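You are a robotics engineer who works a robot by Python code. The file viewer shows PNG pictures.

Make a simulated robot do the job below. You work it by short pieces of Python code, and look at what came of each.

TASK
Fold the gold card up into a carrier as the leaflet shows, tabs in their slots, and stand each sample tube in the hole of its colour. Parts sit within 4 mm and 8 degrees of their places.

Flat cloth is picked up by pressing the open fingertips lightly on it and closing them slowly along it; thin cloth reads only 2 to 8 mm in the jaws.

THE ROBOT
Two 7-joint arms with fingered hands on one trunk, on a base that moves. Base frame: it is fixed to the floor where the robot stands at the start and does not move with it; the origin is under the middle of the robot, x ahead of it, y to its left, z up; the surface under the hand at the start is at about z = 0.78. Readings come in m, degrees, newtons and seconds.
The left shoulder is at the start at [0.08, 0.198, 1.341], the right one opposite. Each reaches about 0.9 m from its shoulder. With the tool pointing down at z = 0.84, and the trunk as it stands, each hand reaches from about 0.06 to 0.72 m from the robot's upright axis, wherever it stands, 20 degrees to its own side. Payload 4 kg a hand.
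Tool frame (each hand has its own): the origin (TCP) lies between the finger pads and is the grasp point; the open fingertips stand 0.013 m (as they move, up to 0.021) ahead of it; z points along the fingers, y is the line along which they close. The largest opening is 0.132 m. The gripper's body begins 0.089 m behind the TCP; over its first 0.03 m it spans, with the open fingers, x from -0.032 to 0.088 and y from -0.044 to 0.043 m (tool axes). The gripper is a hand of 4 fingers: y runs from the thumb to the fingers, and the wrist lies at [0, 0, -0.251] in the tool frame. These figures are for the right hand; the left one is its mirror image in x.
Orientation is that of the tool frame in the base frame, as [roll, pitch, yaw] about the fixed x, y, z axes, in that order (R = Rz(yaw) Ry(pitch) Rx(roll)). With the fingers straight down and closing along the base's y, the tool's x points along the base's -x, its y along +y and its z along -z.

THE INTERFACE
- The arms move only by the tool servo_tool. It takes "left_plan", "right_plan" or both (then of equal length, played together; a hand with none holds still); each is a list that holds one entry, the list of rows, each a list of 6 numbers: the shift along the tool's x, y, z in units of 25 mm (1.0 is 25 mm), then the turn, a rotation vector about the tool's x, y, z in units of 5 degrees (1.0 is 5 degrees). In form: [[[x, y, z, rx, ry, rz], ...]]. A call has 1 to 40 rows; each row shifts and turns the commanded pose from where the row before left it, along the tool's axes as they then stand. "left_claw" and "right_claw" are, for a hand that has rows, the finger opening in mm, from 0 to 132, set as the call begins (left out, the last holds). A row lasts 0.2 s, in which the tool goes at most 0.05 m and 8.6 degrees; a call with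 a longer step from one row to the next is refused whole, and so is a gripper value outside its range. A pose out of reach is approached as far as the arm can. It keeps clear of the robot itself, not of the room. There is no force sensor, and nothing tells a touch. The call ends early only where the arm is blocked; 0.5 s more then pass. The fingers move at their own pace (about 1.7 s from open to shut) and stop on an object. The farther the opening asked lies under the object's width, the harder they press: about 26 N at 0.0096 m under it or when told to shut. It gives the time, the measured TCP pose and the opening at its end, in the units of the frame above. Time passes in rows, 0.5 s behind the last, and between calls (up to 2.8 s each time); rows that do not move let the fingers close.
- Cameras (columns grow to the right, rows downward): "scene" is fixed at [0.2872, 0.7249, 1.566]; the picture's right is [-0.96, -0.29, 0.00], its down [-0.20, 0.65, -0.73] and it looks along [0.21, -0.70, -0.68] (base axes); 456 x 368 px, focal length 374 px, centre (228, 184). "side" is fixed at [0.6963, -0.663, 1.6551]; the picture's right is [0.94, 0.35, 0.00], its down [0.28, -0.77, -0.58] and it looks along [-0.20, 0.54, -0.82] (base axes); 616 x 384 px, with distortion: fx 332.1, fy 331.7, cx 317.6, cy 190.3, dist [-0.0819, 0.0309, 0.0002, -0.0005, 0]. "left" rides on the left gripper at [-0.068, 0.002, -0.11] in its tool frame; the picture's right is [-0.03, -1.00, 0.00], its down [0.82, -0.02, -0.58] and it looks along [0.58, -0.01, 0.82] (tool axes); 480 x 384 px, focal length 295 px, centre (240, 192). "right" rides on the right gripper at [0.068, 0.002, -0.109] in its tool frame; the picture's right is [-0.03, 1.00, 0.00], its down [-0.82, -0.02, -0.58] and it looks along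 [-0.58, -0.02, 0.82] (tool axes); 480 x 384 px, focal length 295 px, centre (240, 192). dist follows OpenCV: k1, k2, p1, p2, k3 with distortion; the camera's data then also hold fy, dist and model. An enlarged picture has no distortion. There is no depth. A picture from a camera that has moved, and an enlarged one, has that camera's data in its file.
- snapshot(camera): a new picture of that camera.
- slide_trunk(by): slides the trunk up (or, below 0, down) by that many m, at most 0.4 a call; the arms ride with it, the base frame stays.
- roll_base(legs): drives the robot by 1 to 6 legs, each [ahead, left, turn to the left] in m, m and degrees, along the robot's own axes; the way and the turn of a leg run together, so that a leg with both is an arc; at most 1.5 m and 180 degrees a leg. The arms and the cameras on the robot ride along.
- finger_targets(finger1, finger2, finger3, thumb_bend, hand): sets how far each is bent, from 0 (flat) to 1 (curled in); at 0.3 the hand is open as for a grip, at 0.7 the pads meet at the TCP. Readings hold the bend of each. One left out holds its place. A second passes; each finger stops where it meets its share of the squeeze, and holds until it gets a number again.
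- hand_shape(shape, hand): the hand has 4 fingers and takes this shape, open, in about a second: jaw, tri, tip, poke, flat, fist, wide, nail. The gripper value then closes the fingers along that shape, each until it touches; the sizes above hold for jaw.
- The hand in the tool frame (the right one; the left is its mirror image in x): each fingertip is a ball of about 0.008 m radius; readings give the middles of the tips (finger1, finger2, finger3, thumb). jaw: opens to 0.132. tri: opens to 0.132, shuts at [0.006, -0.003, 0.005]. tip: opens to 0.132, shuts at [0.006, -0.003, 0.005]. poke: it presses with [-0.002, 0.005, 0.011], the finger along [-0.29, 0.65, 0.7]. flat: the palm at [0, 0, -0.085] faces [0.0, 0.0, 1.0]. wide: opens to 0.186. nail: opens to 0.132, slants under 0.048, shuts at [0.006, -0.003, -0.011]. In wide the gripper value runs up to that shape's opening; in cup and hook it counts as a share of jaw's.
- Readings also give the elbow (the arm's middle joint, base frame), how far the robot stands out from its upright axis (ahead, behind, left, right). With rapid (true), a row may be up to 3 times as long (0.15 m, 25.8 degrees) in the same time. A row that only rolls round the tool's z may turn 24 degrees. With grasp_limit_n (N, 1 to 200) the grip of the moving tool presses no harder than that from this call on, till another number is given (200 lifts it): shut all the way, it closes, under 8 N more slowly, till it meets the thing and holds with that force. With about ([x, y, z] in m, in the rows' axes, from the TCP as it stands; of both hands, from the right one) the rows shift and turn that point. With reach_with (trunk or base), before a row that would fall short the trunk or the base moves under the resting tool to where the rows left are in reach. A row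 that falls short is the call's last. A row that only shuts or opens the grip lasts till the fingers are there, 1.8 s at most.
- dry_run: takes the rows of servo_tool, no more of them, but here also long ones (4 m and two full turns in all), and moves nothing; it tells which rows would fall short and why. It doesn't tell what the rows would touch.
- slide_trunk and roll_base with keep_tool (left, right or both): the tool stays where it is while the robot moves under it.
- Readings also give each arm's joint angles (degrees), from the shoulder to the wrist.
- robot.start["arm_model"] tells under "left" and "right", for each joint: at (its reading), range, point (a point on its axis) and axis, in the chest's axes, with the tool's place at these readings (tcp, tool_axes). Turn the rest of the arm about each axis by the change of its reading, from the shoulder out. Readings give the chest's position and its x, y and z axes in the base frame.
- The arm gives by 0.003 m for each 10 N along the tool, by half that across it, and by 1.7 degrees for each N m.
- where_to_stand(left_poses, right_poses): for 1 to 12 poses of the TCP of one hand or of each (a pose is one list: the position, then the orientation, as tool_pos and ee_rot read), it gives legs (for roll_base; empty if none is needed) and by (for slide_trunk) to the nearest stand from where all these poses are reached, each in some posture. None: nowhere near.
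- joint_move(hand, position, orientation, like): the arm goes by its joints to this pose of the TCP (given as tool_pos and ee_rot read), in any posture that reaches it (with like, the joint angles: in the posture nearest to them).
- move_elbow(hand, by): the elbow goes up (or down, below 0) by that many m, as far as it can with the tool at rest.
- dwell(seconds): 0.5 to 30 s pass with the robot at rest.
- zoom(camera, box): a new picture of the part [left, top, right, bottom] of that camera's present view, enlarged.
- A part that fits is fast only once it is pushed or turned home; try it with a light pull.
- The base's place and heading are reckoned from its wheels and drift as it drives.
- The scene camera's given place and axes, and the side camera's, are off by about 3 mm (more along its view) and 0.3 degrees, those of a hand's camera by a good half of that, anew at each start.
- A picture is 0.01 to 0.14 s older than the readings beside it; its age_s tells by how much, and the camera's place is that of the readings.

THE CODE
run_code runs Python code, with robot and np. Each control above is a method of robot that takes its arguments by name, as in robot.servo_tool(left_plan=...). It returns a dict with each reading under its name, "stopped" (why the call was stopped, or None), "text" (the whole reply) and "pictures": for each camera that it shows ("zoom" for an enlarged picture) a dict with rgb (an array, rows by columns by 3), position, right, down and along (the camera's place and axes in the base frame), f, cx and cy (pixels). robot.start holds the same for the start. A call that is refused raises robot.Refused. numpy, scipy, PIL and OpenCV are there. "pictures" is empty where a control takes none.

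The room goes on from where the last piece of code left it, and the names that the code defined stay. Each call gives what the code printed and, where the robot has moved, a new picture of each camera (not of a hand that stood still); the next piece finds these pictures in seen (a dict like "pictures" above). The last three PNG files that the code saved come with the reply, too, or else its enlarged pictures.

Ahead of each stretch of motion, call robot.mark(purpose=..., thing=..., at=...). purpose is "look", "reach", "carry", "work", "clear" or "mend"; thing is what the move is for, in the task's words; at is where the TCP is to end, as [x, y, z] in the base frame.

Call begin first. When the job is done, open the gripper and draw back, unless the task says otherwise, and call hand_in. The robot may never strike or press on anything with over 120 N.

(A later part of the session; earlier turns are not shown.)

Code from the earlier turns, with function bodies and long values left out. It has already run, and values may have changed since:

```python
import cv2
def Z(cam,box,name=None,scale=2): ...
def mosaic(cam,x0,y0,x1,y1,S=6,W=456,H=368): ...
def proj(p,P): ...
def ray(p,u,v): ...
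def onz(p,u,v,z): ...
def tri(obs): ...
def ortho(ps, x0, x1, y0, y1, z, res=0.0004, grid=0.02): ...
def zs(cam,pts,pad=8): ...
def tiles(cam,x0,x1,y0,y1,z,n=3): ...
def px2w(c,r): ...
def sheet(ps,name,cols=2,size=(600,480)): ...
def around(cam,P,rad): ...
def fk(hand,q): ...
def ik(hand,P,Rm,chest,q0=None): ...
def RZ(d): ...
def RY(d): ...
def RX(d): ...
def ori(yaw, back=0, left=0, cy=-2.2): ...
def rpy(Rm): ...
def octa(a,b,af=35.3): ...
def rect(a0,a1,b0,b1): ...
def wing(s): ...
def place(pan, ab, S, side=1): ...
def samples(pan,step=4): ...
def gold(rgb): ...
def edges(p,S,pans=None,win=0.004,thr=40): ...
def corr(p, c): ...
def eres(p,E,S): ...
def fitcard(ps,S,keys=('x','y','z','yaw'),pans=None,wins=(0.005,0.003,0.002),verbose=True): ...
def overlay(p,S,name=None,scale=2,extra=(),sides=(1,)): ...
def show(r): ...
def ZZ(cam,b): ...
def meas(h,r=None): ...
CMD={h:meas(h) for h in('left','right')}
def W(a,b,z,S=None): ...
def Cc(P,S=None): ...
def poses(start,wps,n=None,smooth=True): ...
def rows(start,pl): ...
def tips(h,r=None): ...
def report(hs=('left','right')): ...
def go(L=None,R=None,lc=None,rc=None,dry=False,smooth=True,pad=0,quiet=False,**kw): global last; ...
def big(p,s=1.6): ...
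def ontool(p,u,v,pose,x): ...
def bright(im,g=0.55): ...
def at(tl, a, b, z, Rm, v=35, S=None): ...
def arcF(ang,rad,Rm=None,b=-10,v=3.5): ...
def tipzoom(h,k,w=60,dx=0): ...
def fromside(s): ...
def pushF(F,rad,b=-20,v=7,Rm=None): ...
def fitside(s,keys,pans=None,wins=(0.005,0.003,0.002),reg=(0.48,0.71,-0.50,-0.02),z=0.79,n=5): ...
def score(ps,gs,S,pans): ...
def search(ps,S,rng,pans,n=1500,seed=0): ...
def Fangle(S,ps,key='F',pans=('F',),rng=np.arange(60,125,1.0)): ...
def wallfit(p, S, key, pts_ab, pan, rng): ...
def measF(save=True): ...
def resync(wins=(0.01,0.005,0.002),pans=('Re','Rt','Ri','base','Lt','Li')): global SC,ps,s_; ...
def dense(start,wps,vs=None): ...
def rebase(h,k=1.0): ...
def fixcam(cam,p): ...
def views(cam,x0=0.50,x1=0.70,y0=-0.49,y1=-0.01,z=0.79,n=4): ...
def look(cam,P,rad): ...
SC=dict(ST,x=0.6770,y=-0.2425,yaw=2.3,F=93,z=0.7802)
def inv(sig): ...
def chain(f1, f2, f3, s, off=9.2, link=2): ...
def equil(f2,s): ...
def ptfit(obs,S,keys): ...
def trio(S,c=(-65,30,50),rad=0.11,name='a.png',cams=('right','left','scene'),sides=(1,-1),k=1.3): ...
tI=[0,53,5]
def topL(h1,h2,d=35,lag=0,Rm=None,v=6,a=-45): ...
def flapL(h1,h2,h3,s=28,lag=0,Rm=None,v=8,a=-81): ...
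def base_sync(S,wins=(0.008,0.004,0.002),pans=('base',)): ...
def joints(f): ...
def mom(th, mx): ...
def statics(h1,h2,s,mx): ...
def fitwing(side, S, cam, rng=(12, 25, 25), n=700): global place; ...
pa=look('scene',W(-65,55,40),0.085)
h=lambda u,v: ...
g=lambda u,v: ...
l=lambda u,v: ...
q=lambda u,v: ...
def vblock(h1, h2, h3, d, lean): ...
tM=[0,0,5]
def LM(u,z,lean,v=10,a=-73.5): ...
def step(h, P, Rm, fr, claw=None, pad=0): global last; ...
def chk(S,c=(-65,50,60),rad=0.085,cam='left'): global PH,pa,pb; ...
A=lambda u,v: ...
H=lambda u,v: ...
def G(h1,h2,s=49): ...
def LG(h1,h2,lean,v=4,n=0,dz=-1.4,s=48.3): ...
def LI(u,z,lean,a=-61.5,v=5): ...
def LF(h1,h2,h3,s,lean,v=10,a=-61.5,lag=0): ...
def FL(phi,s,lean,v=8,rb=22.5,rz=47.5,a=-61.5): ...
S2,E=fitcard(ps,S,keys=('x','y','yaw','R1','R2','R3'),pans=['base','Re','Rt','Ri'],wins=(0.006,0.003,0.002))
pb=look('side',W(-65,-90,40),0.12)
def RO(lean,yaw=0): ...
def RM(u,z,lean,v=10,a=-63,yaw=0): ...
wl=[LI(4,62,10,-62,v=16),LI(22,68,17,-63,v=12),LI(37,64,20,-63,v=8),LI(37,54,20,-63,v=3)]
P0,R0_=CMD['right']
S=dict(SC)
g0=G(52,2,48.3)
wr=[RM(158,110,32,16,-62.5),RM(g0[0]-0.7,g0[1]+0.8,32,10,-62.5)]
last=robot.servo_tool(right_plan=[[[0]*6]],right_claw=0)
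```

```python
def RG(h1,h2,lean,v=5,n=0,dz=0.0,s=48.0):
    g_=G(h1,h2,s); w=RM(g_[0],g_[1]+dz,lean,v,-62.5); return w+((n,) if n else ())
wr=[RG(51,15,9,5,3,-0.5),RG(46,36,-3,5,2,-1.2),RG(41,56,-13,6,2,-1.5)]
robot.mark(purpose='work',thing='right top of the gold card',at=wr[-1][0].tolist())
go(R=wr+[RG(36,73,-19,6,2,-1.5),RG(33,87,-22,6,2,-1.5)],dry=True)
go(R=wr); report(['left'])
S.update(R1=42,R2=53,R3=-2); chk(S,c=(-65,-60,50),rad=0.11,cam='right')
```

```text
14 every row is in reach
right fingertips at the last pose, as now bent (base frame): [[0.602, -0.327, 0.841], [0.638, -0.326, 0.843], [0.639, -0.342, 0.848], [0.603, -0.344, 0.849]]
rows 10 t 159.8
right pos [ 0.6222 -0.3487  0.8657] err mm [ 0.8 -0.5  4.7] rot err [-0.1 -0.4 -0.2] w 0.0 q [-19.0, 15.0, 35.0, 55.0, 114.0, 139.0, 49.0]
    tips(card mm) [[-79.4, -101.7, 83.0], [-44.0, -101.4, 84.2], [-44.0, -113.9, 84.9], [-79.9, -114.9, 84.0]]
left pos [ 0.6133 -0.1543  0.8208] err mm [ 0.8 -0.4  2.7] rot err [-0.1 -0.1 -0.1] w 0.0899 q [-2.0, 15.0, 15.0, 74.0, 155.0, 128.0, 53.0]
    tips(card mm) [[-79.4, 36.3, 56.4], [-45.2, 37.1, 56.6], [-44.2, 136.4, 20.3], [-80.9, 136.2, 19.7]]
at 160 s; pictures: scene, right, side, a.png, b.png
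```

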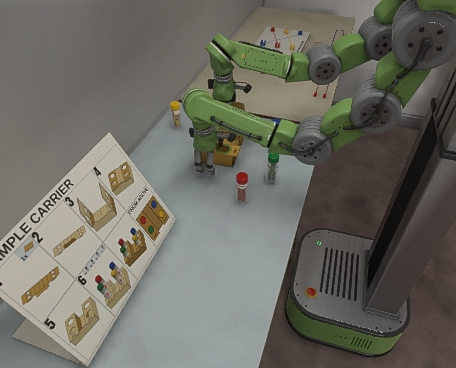

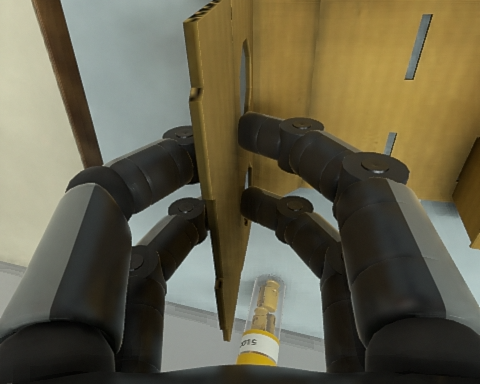

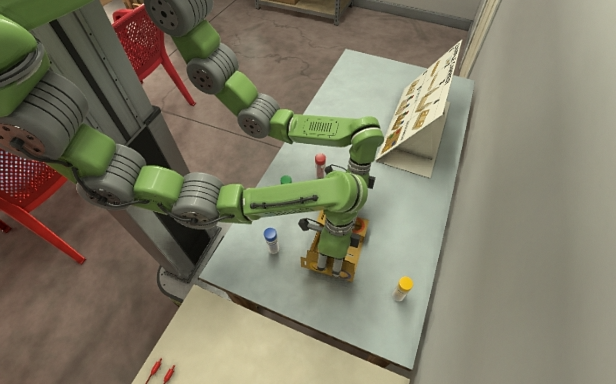

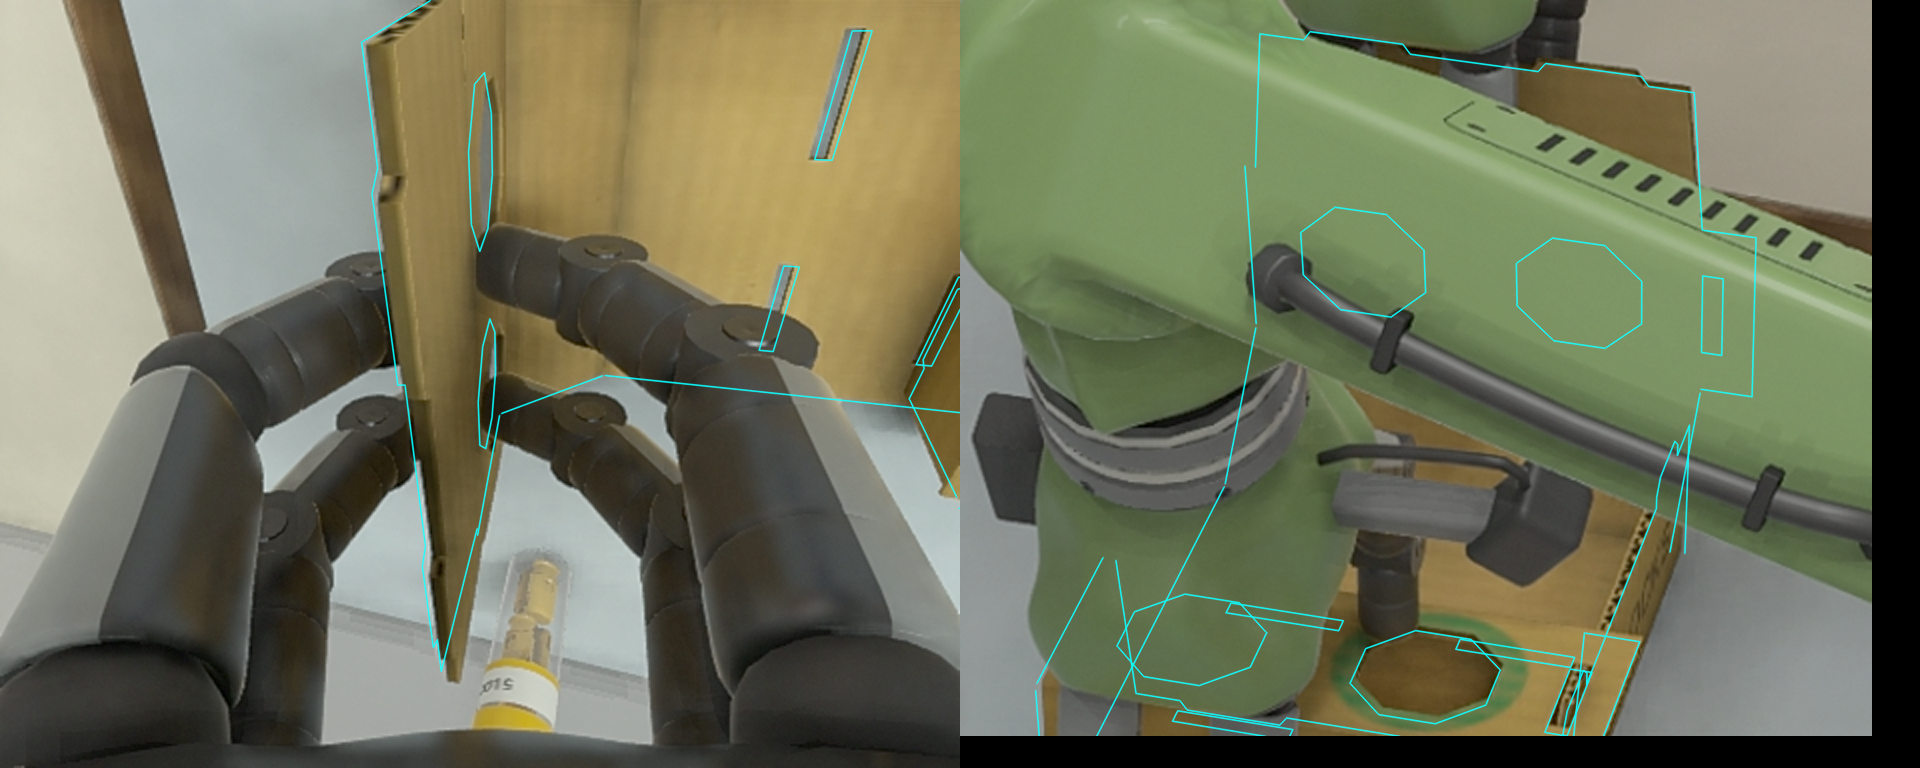

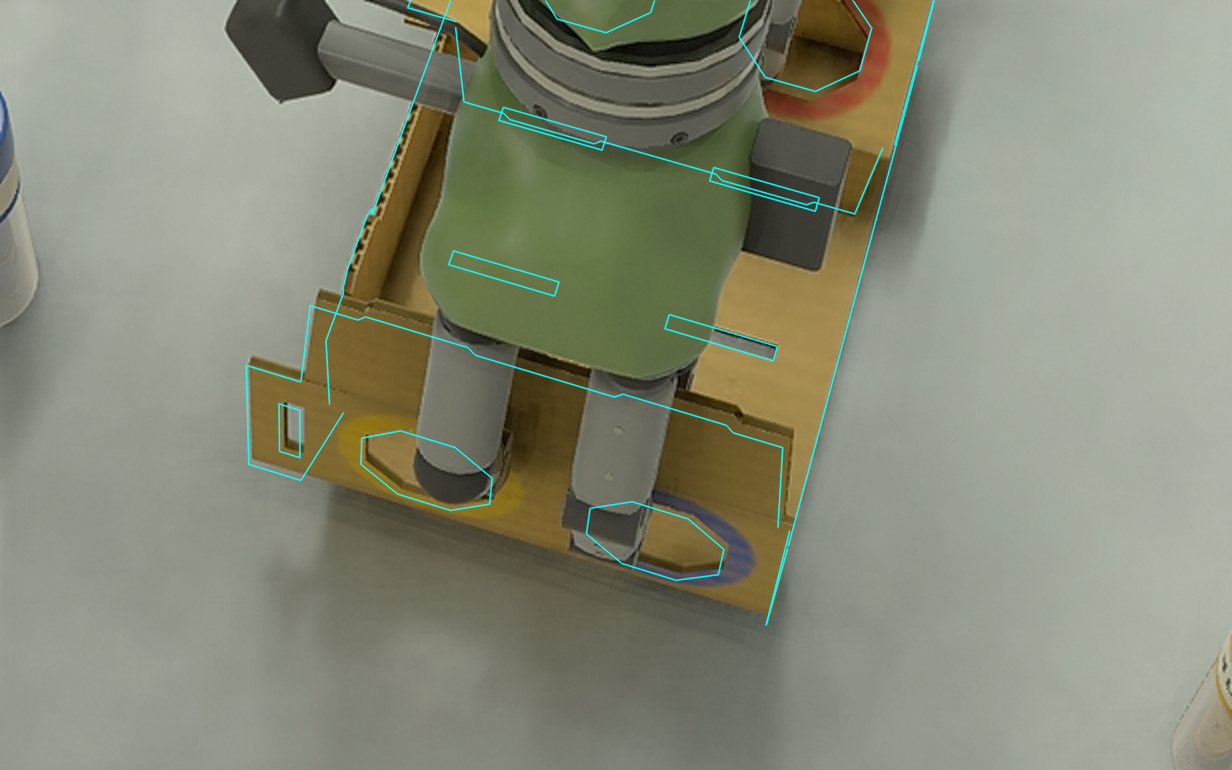

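```python
go(R=[RG(36,73,-19,6,2,-2.5),RG(32,88,-22,6,2,-2.5)]); report(['left'])
S.update(R1=33,R2=85,R3=-2); PH0=robot.snapshot(camera='right')['pictures']['right']; pb0=look('side',W(-65,-70,50),0.10)
sheet([bright(overlay(PH0,S,None,1.6,sides=(-1,)),0.7),bright(overlay(pb0,S,None,1.6,sides=(-1,)),0.7)],'c.png',2)
def RI(u,z,lean,a=-62.5,v=5): return at(tI,a,-u,z,RO(lean),v)
P0,R0_=CMD['right']
wr=[(P0+[0,0.002,0.005],R0_,5,2),RI(40,95,-6,v=18),RI(52,140,10,v=22),RI(85,152,20,v=20)]
robot.mark(purpose='reach',thing='right top and inner flap of the gold card',at=wr[-1][0].tolist())
go(R=wr,rc=90)
S.update(R1=48,R2=55,R3=-3); chk(S,c=(-65,-70,60),rad=0.11,cam='right')
```

```text
rows 6 t 161.5
right pos [ 0.6218 -0.3322  0.8518] err mm [1.1 1.3 3.9] rot err [-0.1 -0.7  0. ] w 0.0006 q [-24.0, 20.0, 30.0, 50.0, 107.0, 136.0, 56.0]
    tips(card mm) [[-79.3, -85.6, 66.9], [-43.4, -84.9, 67.7], [-43.1, -96.0, 72.8], [-79.6, -97.6, 72.5]]
left pos [ 0.6127 -0.1533  0.8214] err mm [0.2 0.6 3.3] rot err [-0.1 -0.  -0.1] w 0.0898 q [-2.0, 15.0, 15.0, 74.0, 155.0, 128.0, 53.0]
    tips(card mm) [[-79.9, 37.3, 57.0], [-45.7, 38.2, 57.2], [-44.8, 137.4, 20.9], [-81.5, 137.3, 20.3]]
rows 11 t 169.0
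right pos [ 0.6226 -0.3794  0.9176] err mm [-0.1 -0.7  1.5] rot err [ 0.3 -0.2  0. ] w 0.0855 q [2.0, 12.0, 40.0, 62.0, 140.0, 150.0, 33.0]
    tips(card mm) [[-80.8, -86.5, 154.0], [-43.8, -86.3, 153.4], [-44.2, -185.2, 116.8], [-80.6, -183.8, 116.7]]
at 169 s; pictures: scene, right, side, c.png, a.png, b.png
```

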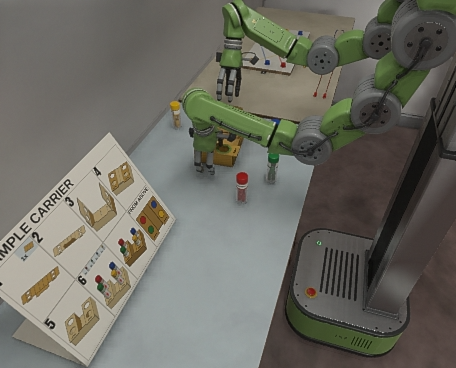

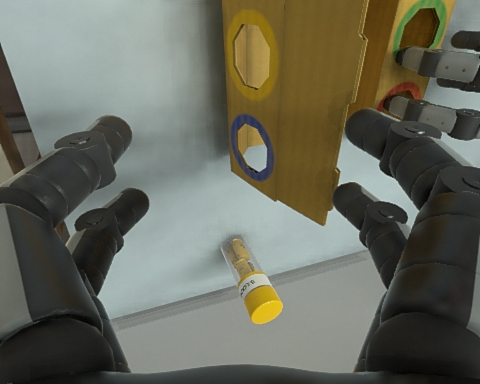

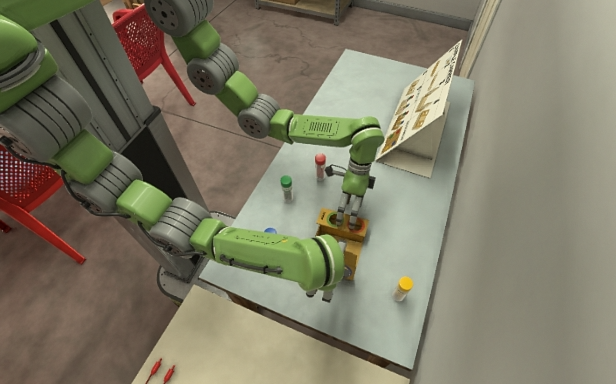

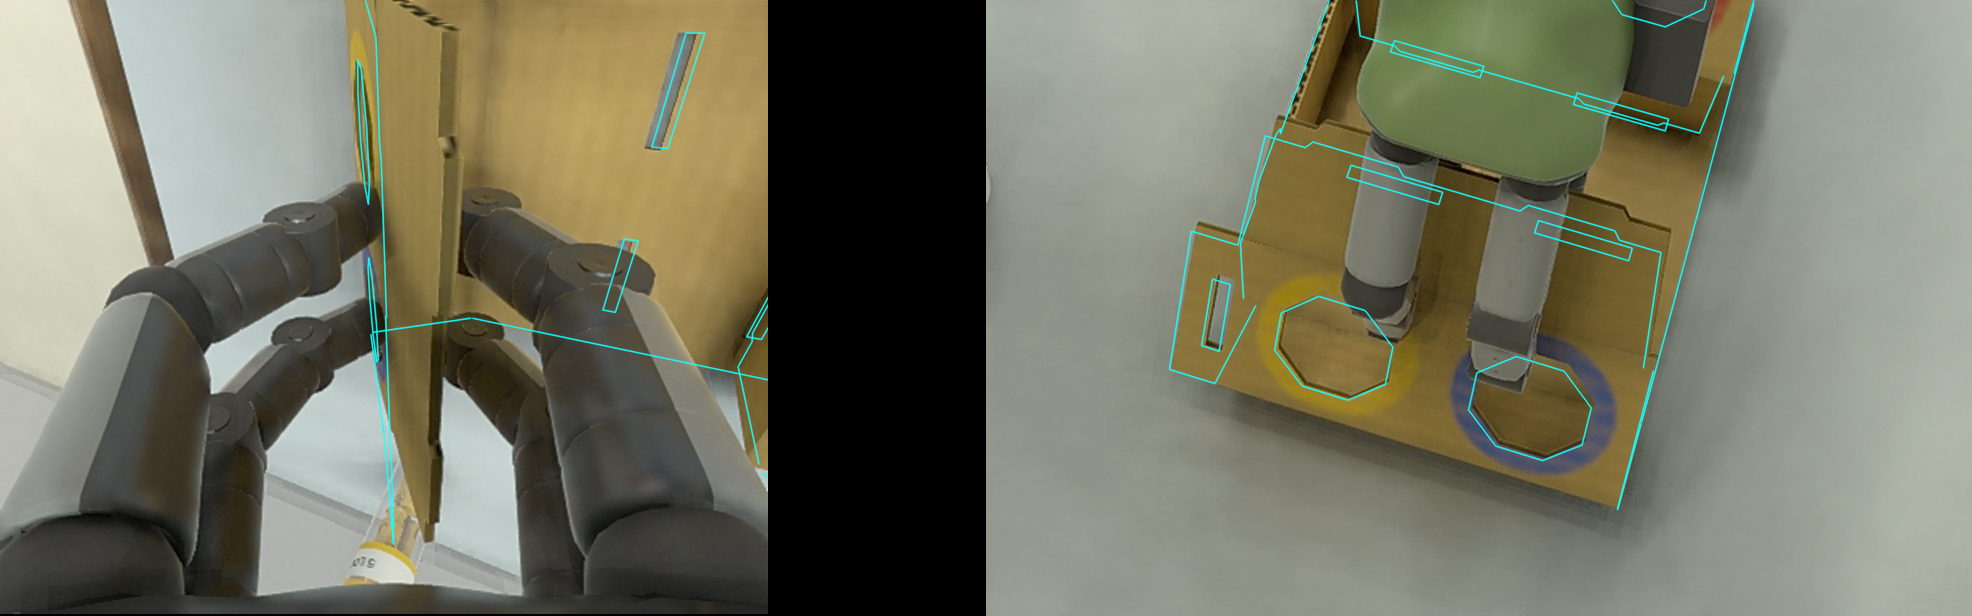

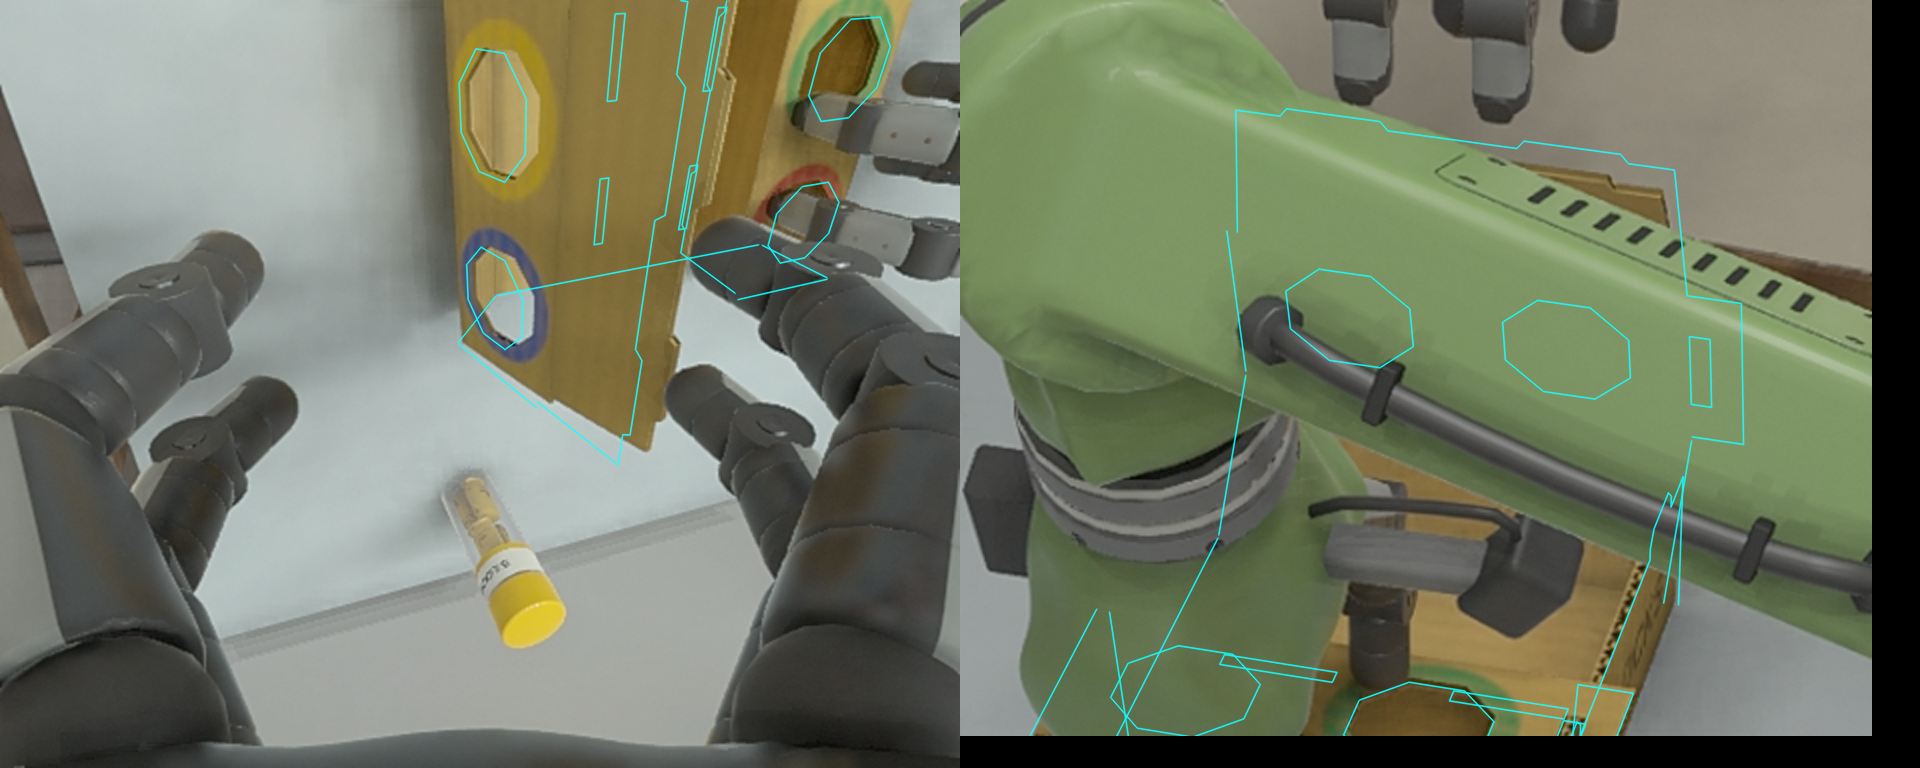

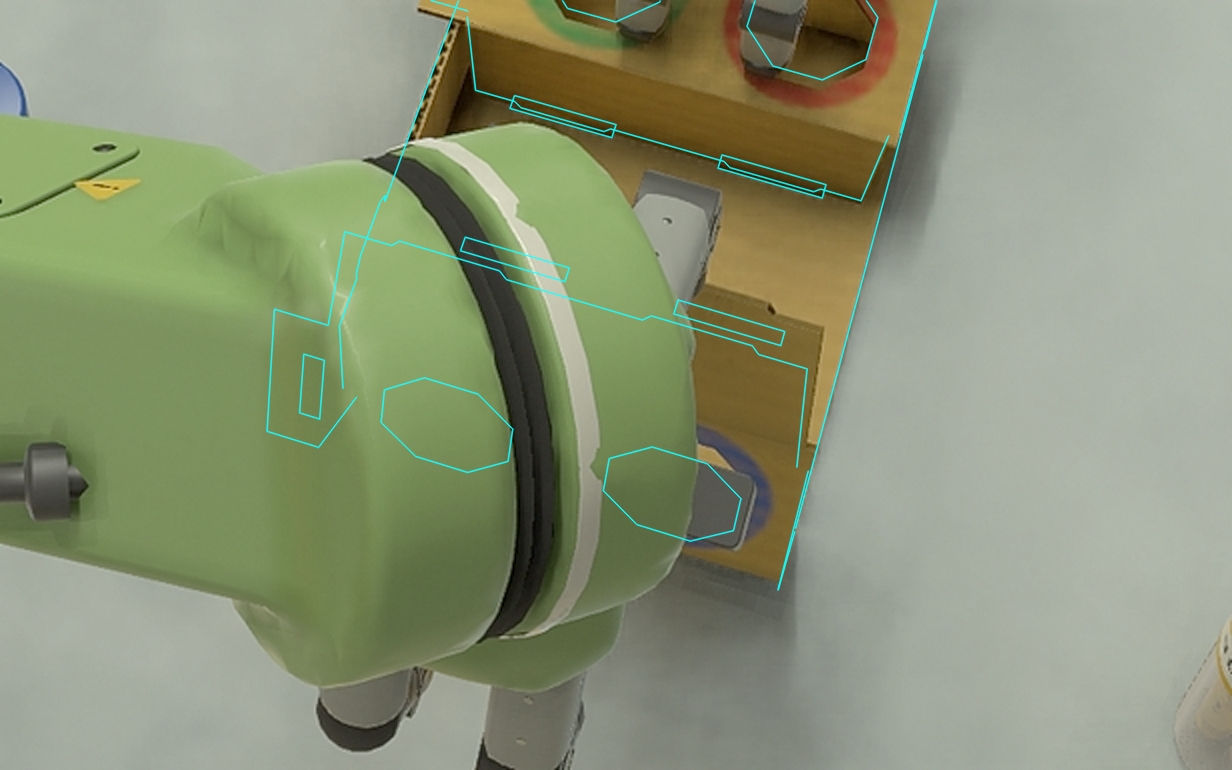

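```python
obs=[(PH,'Ri',(-6.3,-221.7),-1,*H(650,451)),(PH,'Rt',(0,-178.6),-1,*H(552,402)),(PH,'Rt',(0,-124.1),-1,*H(462,339)),(pb,'Ri',(-6.3,-221.7),-1,*H(823,329)),(pb,'Rt',(0,-178.6),-1,*H(817,446)),(pb,'Rt',(0,-124.1),-1,*H(779,582)),(pb,'Li',(-6.3,221.7),-1,*H(860,199)),(pa,'Ri',(-125.3,-221.7),1,*A(1664,192))]
S4=ptfit(obs,S,('x','y','R1','R2','R3'))
def RF(h1,h2,h3,s,lean,v=10,a=-62.5):
    u,z=chain(h1,h2,h3,s,off=9.3); return RI(u,z-1,lean,a,v)
r1,r2=S4['R1'],S4['R2']
u0,z0=chain(r1,r2,-2,40,off=12); print(u0,z0)
wr=[RI(u0+3,z0+12,22,v=14),RF(r1+3,r2+1,-2,38,22,12),RF(64,65,0,36,20,16),RF(75,70,3,34,18,16),RF(83,74,5,32,16,12),RF(86.5,77,5,31,15,8)]
for w in wr: print(Cc(w[0]+w[1]@np.array(tI)/1000))
go(R=wr,dry=True)
```

```text
{'x': 0.6788, 'y': -0.2394, 'R1': 50.8255, 'R2': 57.1461, 'R3': -2.2261} res [-0.8  0.9  0.6  0.6  0.8  2.1 -1.7  0.4 -1.   0.1 -0.  -0.4 -0.   0.2
  0.2  2.2]
91.05621551041268 131.4715580493195
[-62.5 -94.1 143.5]
[-62.5 -80.8 127.8]
[-62.5 -48.8 118.7]
[-62.5 -21.8 102.7]
[-62.5  -6.4  86.8]
[-62.5  -0.6  77.8]
12 every row is in reach
right fingertips at the last pose, as now bent (base frame): [[0.599, -0.244, 0.856], [0.635, -0.242, 0.856], [0.639, -0.344, 0.829], [0.603, -0.346, 0.829]]
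at 169 s; pictures: scene, side
```

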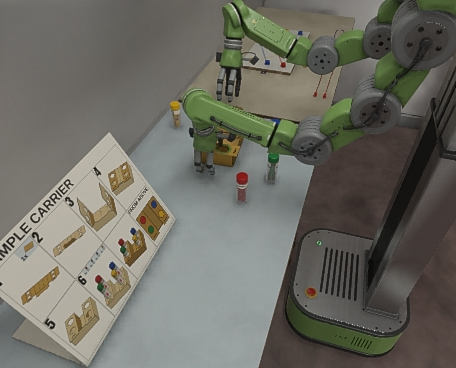

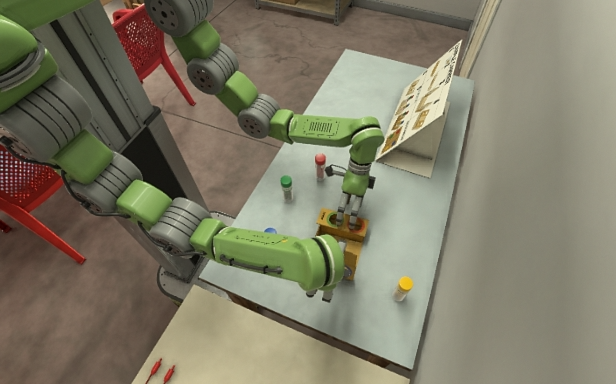

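```python
robot.mark(purpose='work',thing='right top of the gold card',at=wr[-1][0].tolist())
go(R=wr); report(['left'])
S.update(x=S4['x'],y=S4['y'],R1=86.5,R2=77,R3=5); chk(S,c=(-75,-30,50),rad=0.10,cam='right')
```

```text
rows 12 t 171.7
right pos [ 0.6195 -0.2948  0.8483] err mm [0.4 0.5 1.9] rot err [ 0.4 -0.1  0. ] w 0.0855 q [-11.0, 15.0, 26.0, 65.0, 149.0, 130.0, 55.0]
    tips(card mm) [[-80.2, -0.9, 80.3], [-43.2, -0.7, 79.7], [-43.7, -102.3, 51.6], [-80.1, -101.0, 51.5]]
left pos [ 0.613  -0.1535  0.8215] err mm [0.5 0.4 3.4] rot err [-0.1 -0.2  0. ] w 0.0897 q [-2.0, 15.0, 15.0, 74.0, 155.0, 128.0, 53.0]
    tips(card mm) [[-79.6, 37.0, 57.1], [-45.4, 38.0, 57.4], [-44.5, 137.2, 21.1], [-81.2, 137.0, 20.4]]
at 172 s; pictures: scene, right, side, a.png, b.png
```

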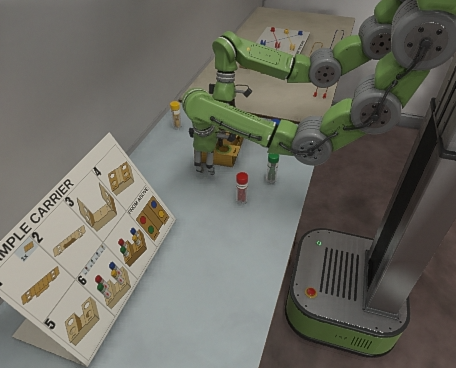

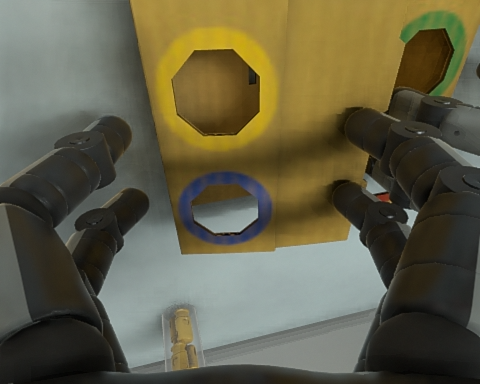

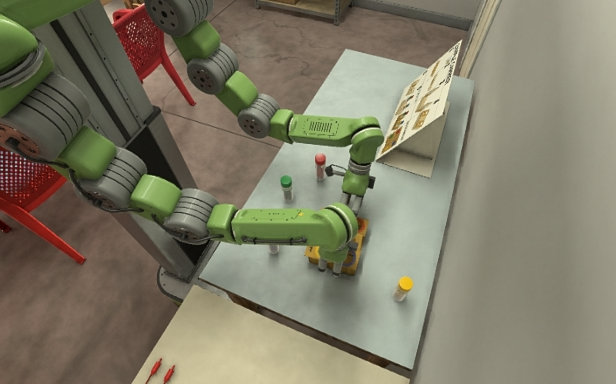

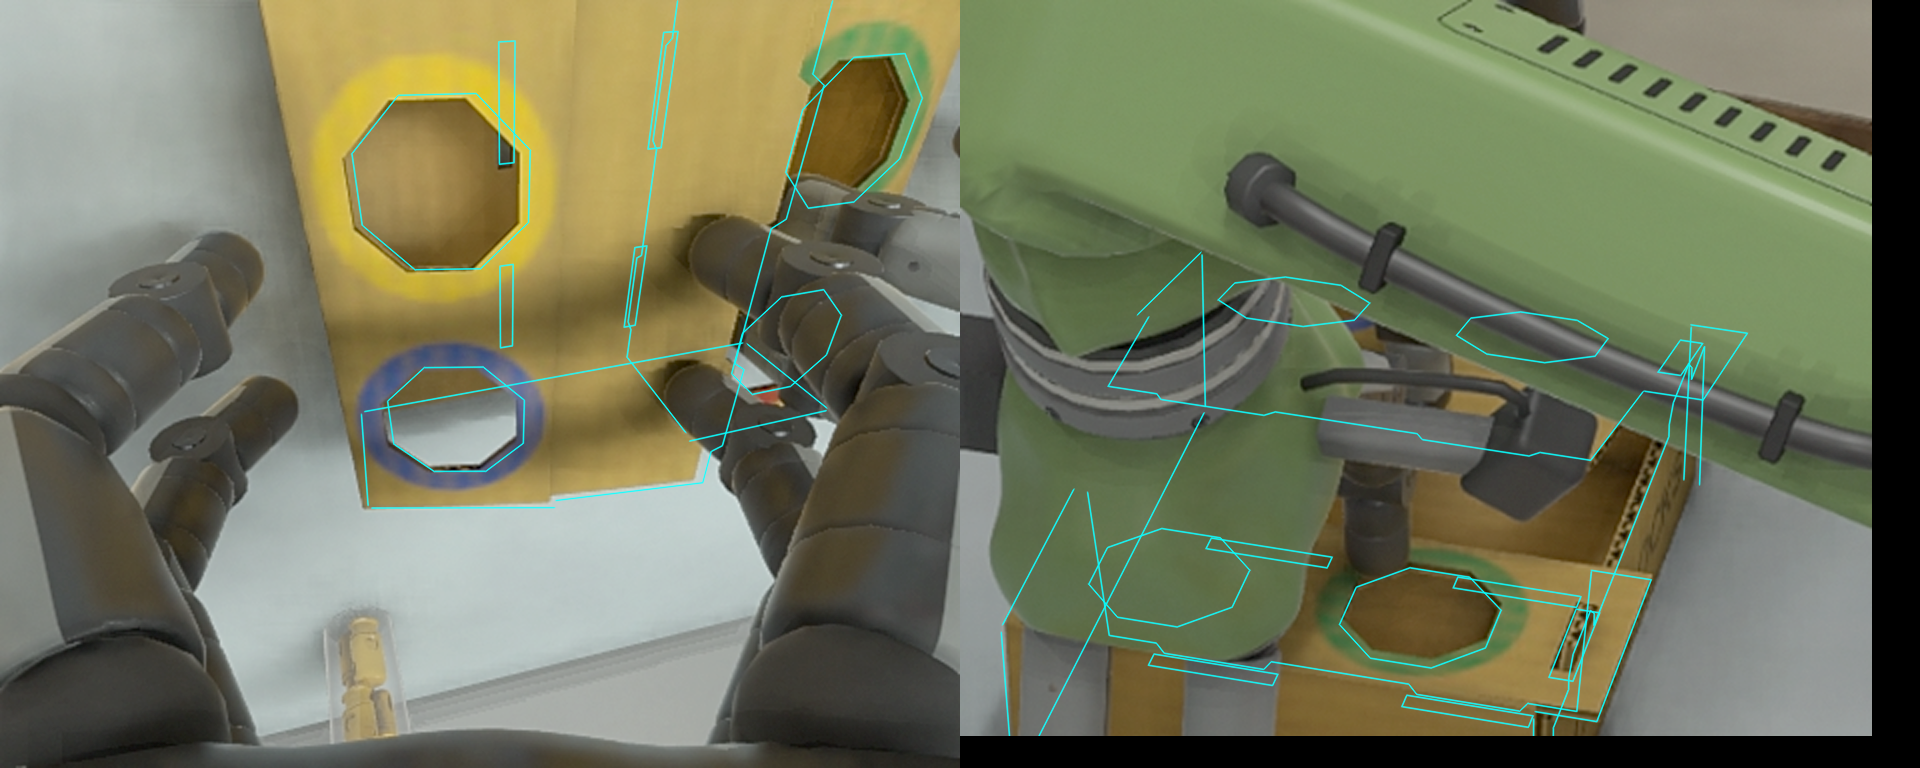

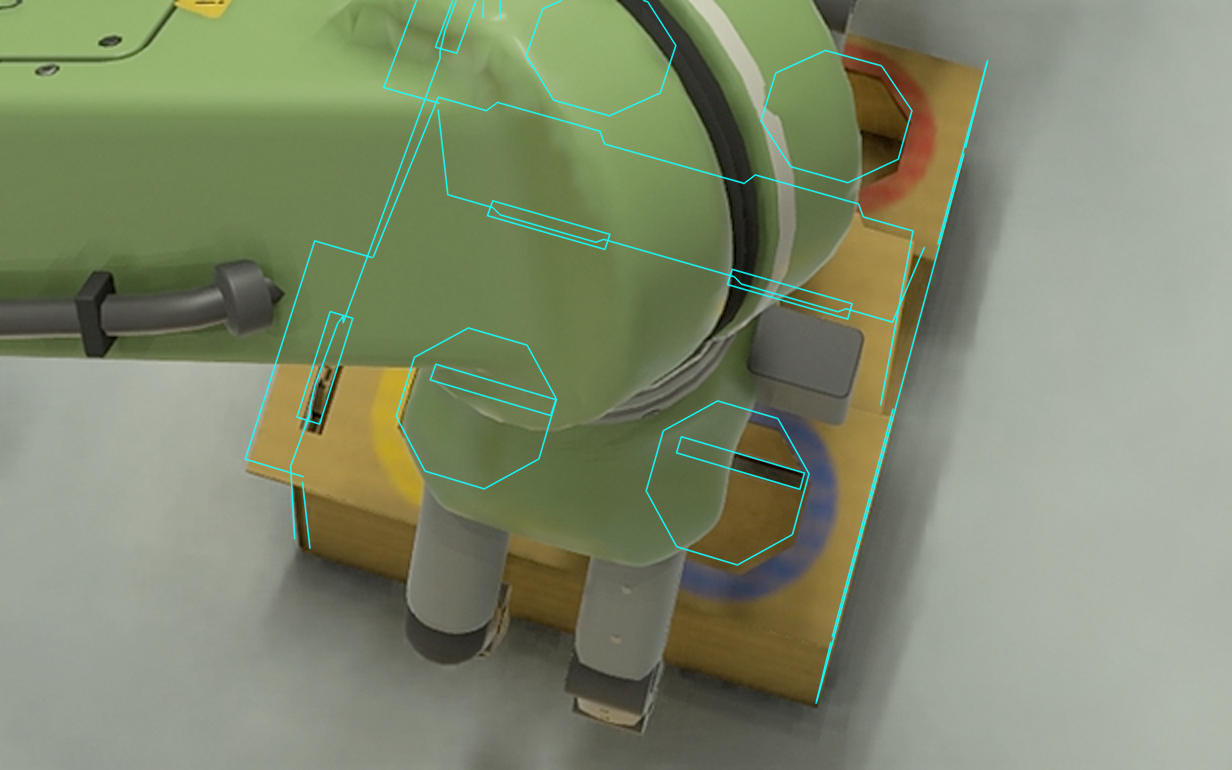

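```python
wr=[RF(89,81,6,32,14,6),RF(90,89.5,14,30.5,13,7)]
go(R=wr); report(['left'])
S.update(R1=90,R2=90,R3=14); chk(S,c=(-85,-35,40),rad=0.085,cam='right')
```

```text
rows 7 t 173.6
right pos [ 0.6197 -0.287   0.8294] err mm [1.  0.3 9.5] rot err [ 1.9 -0.2  0.2] w 0.0905 q [-12.0, 17.0, 23.0, 63.0, 151.0, 124.0, 58.0]
    tips(card mm) [[-80.5, 9.4, 61.9], [-43.8, 9.4, 61.3], [-42.9, -94.6, 33.2], [-79.3, -93.4, 33.0]]
left pos [ 0.6129 -0.1551  0.8222] err mm [ 0.4 -1.2  4.1] rot err [-0.1 -0.   0. ] w 0.0897 q [-1.0, 16.0, 15.0, 74.0, 155.0, 128.0, 53.0]
    tips(card mm) [[-80.4, 35.9, 57.0], [-45.5, 36.4, 58.0], [-44.8, 135.6, 21.7], [-81.5, 135.4, 21.1]]
at 174 s; pictures: scene, right, side, a.png, b.png
```

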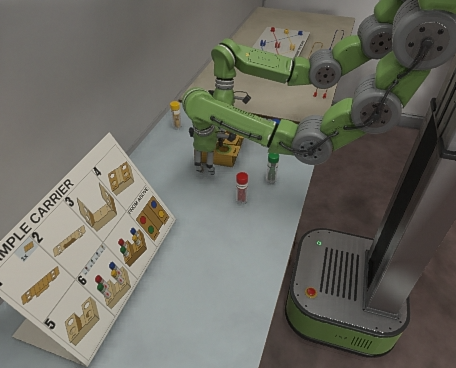

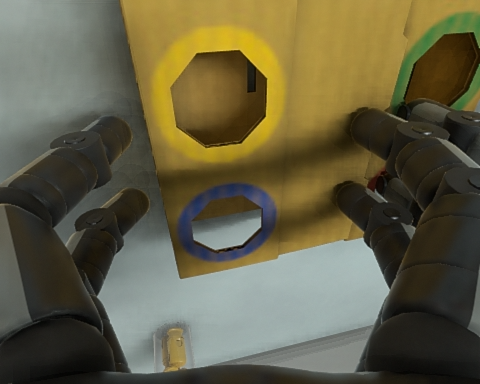

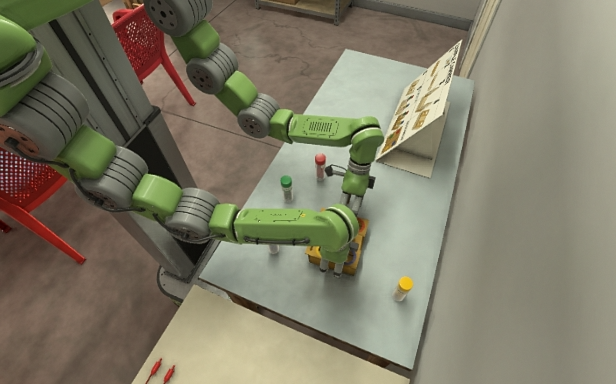

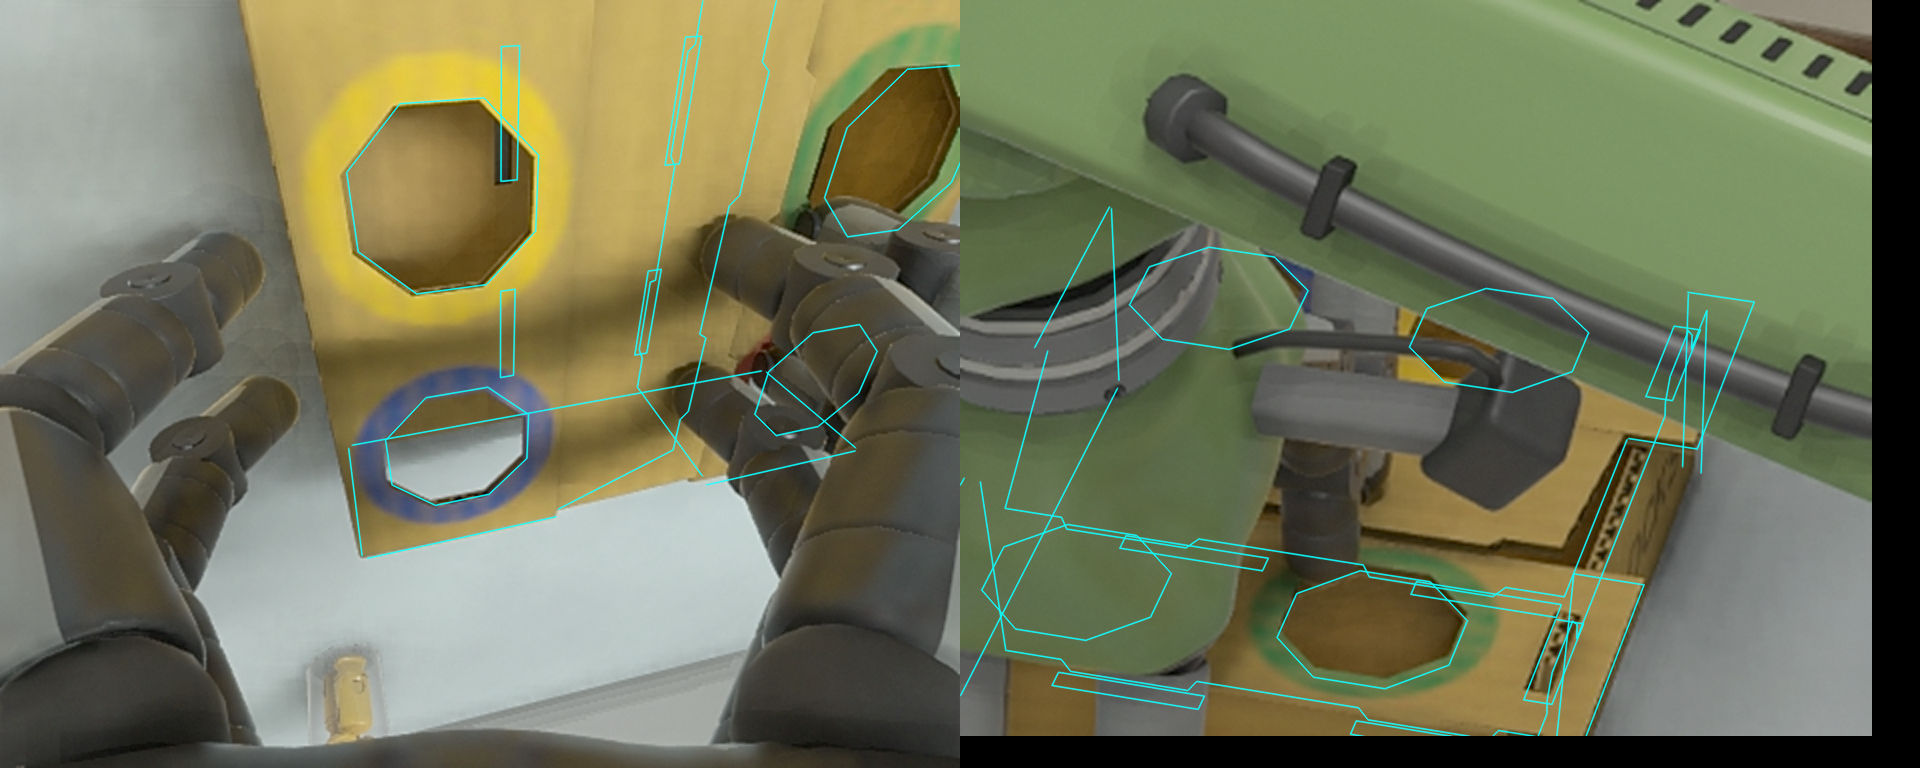

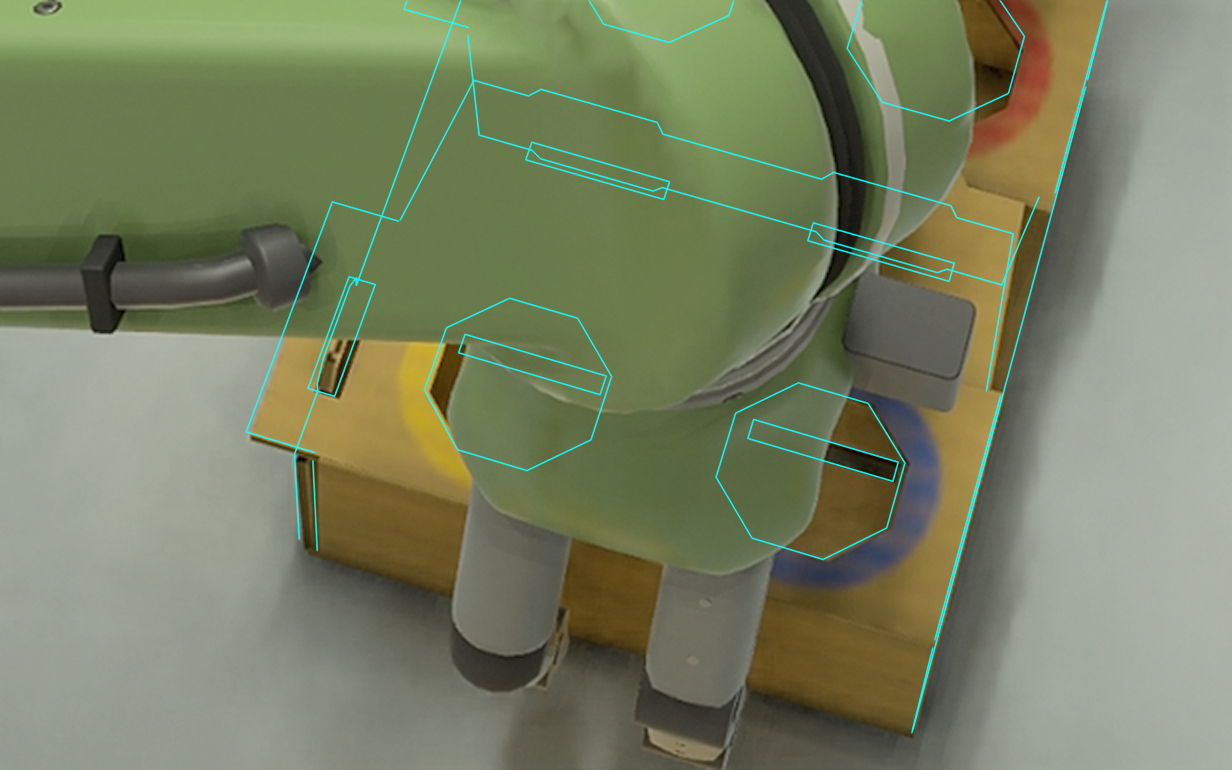

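```python
PL=robot.snapshot(camera='left')['pictures']['left']; z1=ZZ('left',[0,20,200,180]); z2=ZZ('right',[320,0,480,128]); z3=ZZ('right',[300,130,460,258])
sheet([bright(cv2.resize(p['rgb'],None,fx=2,fy=2,interpolation=cv2.INTER_CUBIC),0.6) for p in (PL,z1)],'a.png',2)
sheet([bright(cv2.resize(p['rgb'],None,fx=2,fy=2,interpolation=cv2.INTER_CUBIC),0.6) for p in (z2,z3)],'b.png',2)
p1=look('side',W(-8,15,45),0.035); p2=look('scene',W(-110,15,50),0.04)
sheet([bright(cv2.resize(p1['rgb'],None,fx=1.6,fy=1.6,interpolation=cv2.INTER_CUBIC),0.6),bright(cv2.resize(p2['rgb'],None,fx=1.7,fy=1.7,interpolation=cv2.INTER_CUBIC),0.6)],'c.png',2)
print(last['text'])
```

```text
time_s: 173.6
left_tool_pos: [0.6129, -0.1551, 0.8222]
left_ee_rot: [159.9, 0.0, 2.5]
left_width: 0.0897
left_shape: jaw
left_bend: [0.43, 0.43, 0.43, 0.43]
left_fingertips: [[-0.0178, 0.0525, 0.0061], [0.0171, 0.0524, 0.005], [0.0179, -0.0533, 0.005], [-0.0188, -0.0533, 0.0056]]
left_joint angles: [-1.4, 15.6, 15.3, 73.6, 154.8, 127.9, 53.2]
left_elbow: [0.3033, -0.0611, 1.016]
right_tool_pos: [0.6197, -0.287, 0.8294]
right_ee_rot: [165.1, 0.3, -177.3]
right_width: 0.0905
right_shape: jaw
right_bend: [0.42, 0.42, 0.43, 0.43]
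right_fingertips: [[0.0187, 0.055, 0.0042], [-0.018, 0.0547, 0.0049], [-0.0183, -0.0531, 0.0053], [0.0181, -0.0518, 0.0057]]
right_joint angles: [-11.9, 17.0, 22.8, 63.1, 151.4, 124.3, 58.5]
right_elbow: [0.3214, -0.4158, 1.0401]
right joints allow a turn about the tool's z of: [110.0, -230.0]
trunk travel left (down, up): [-0.714, 0.126]
robot x, y, heading: [0.0641, -0.2586, -0.3]
stands out: [0.617, 0.275, 0.275, 0.279]
chest position: [0.0628, -0.2532, 1.3048]
chest axes: [[1.0, -0.0013, -0.0003], [0.0013, 1.0, 0.0004], [0.0003, -0.0004, 1.0]]
at 174 s; pictures: a.png, b.png, c.png
```

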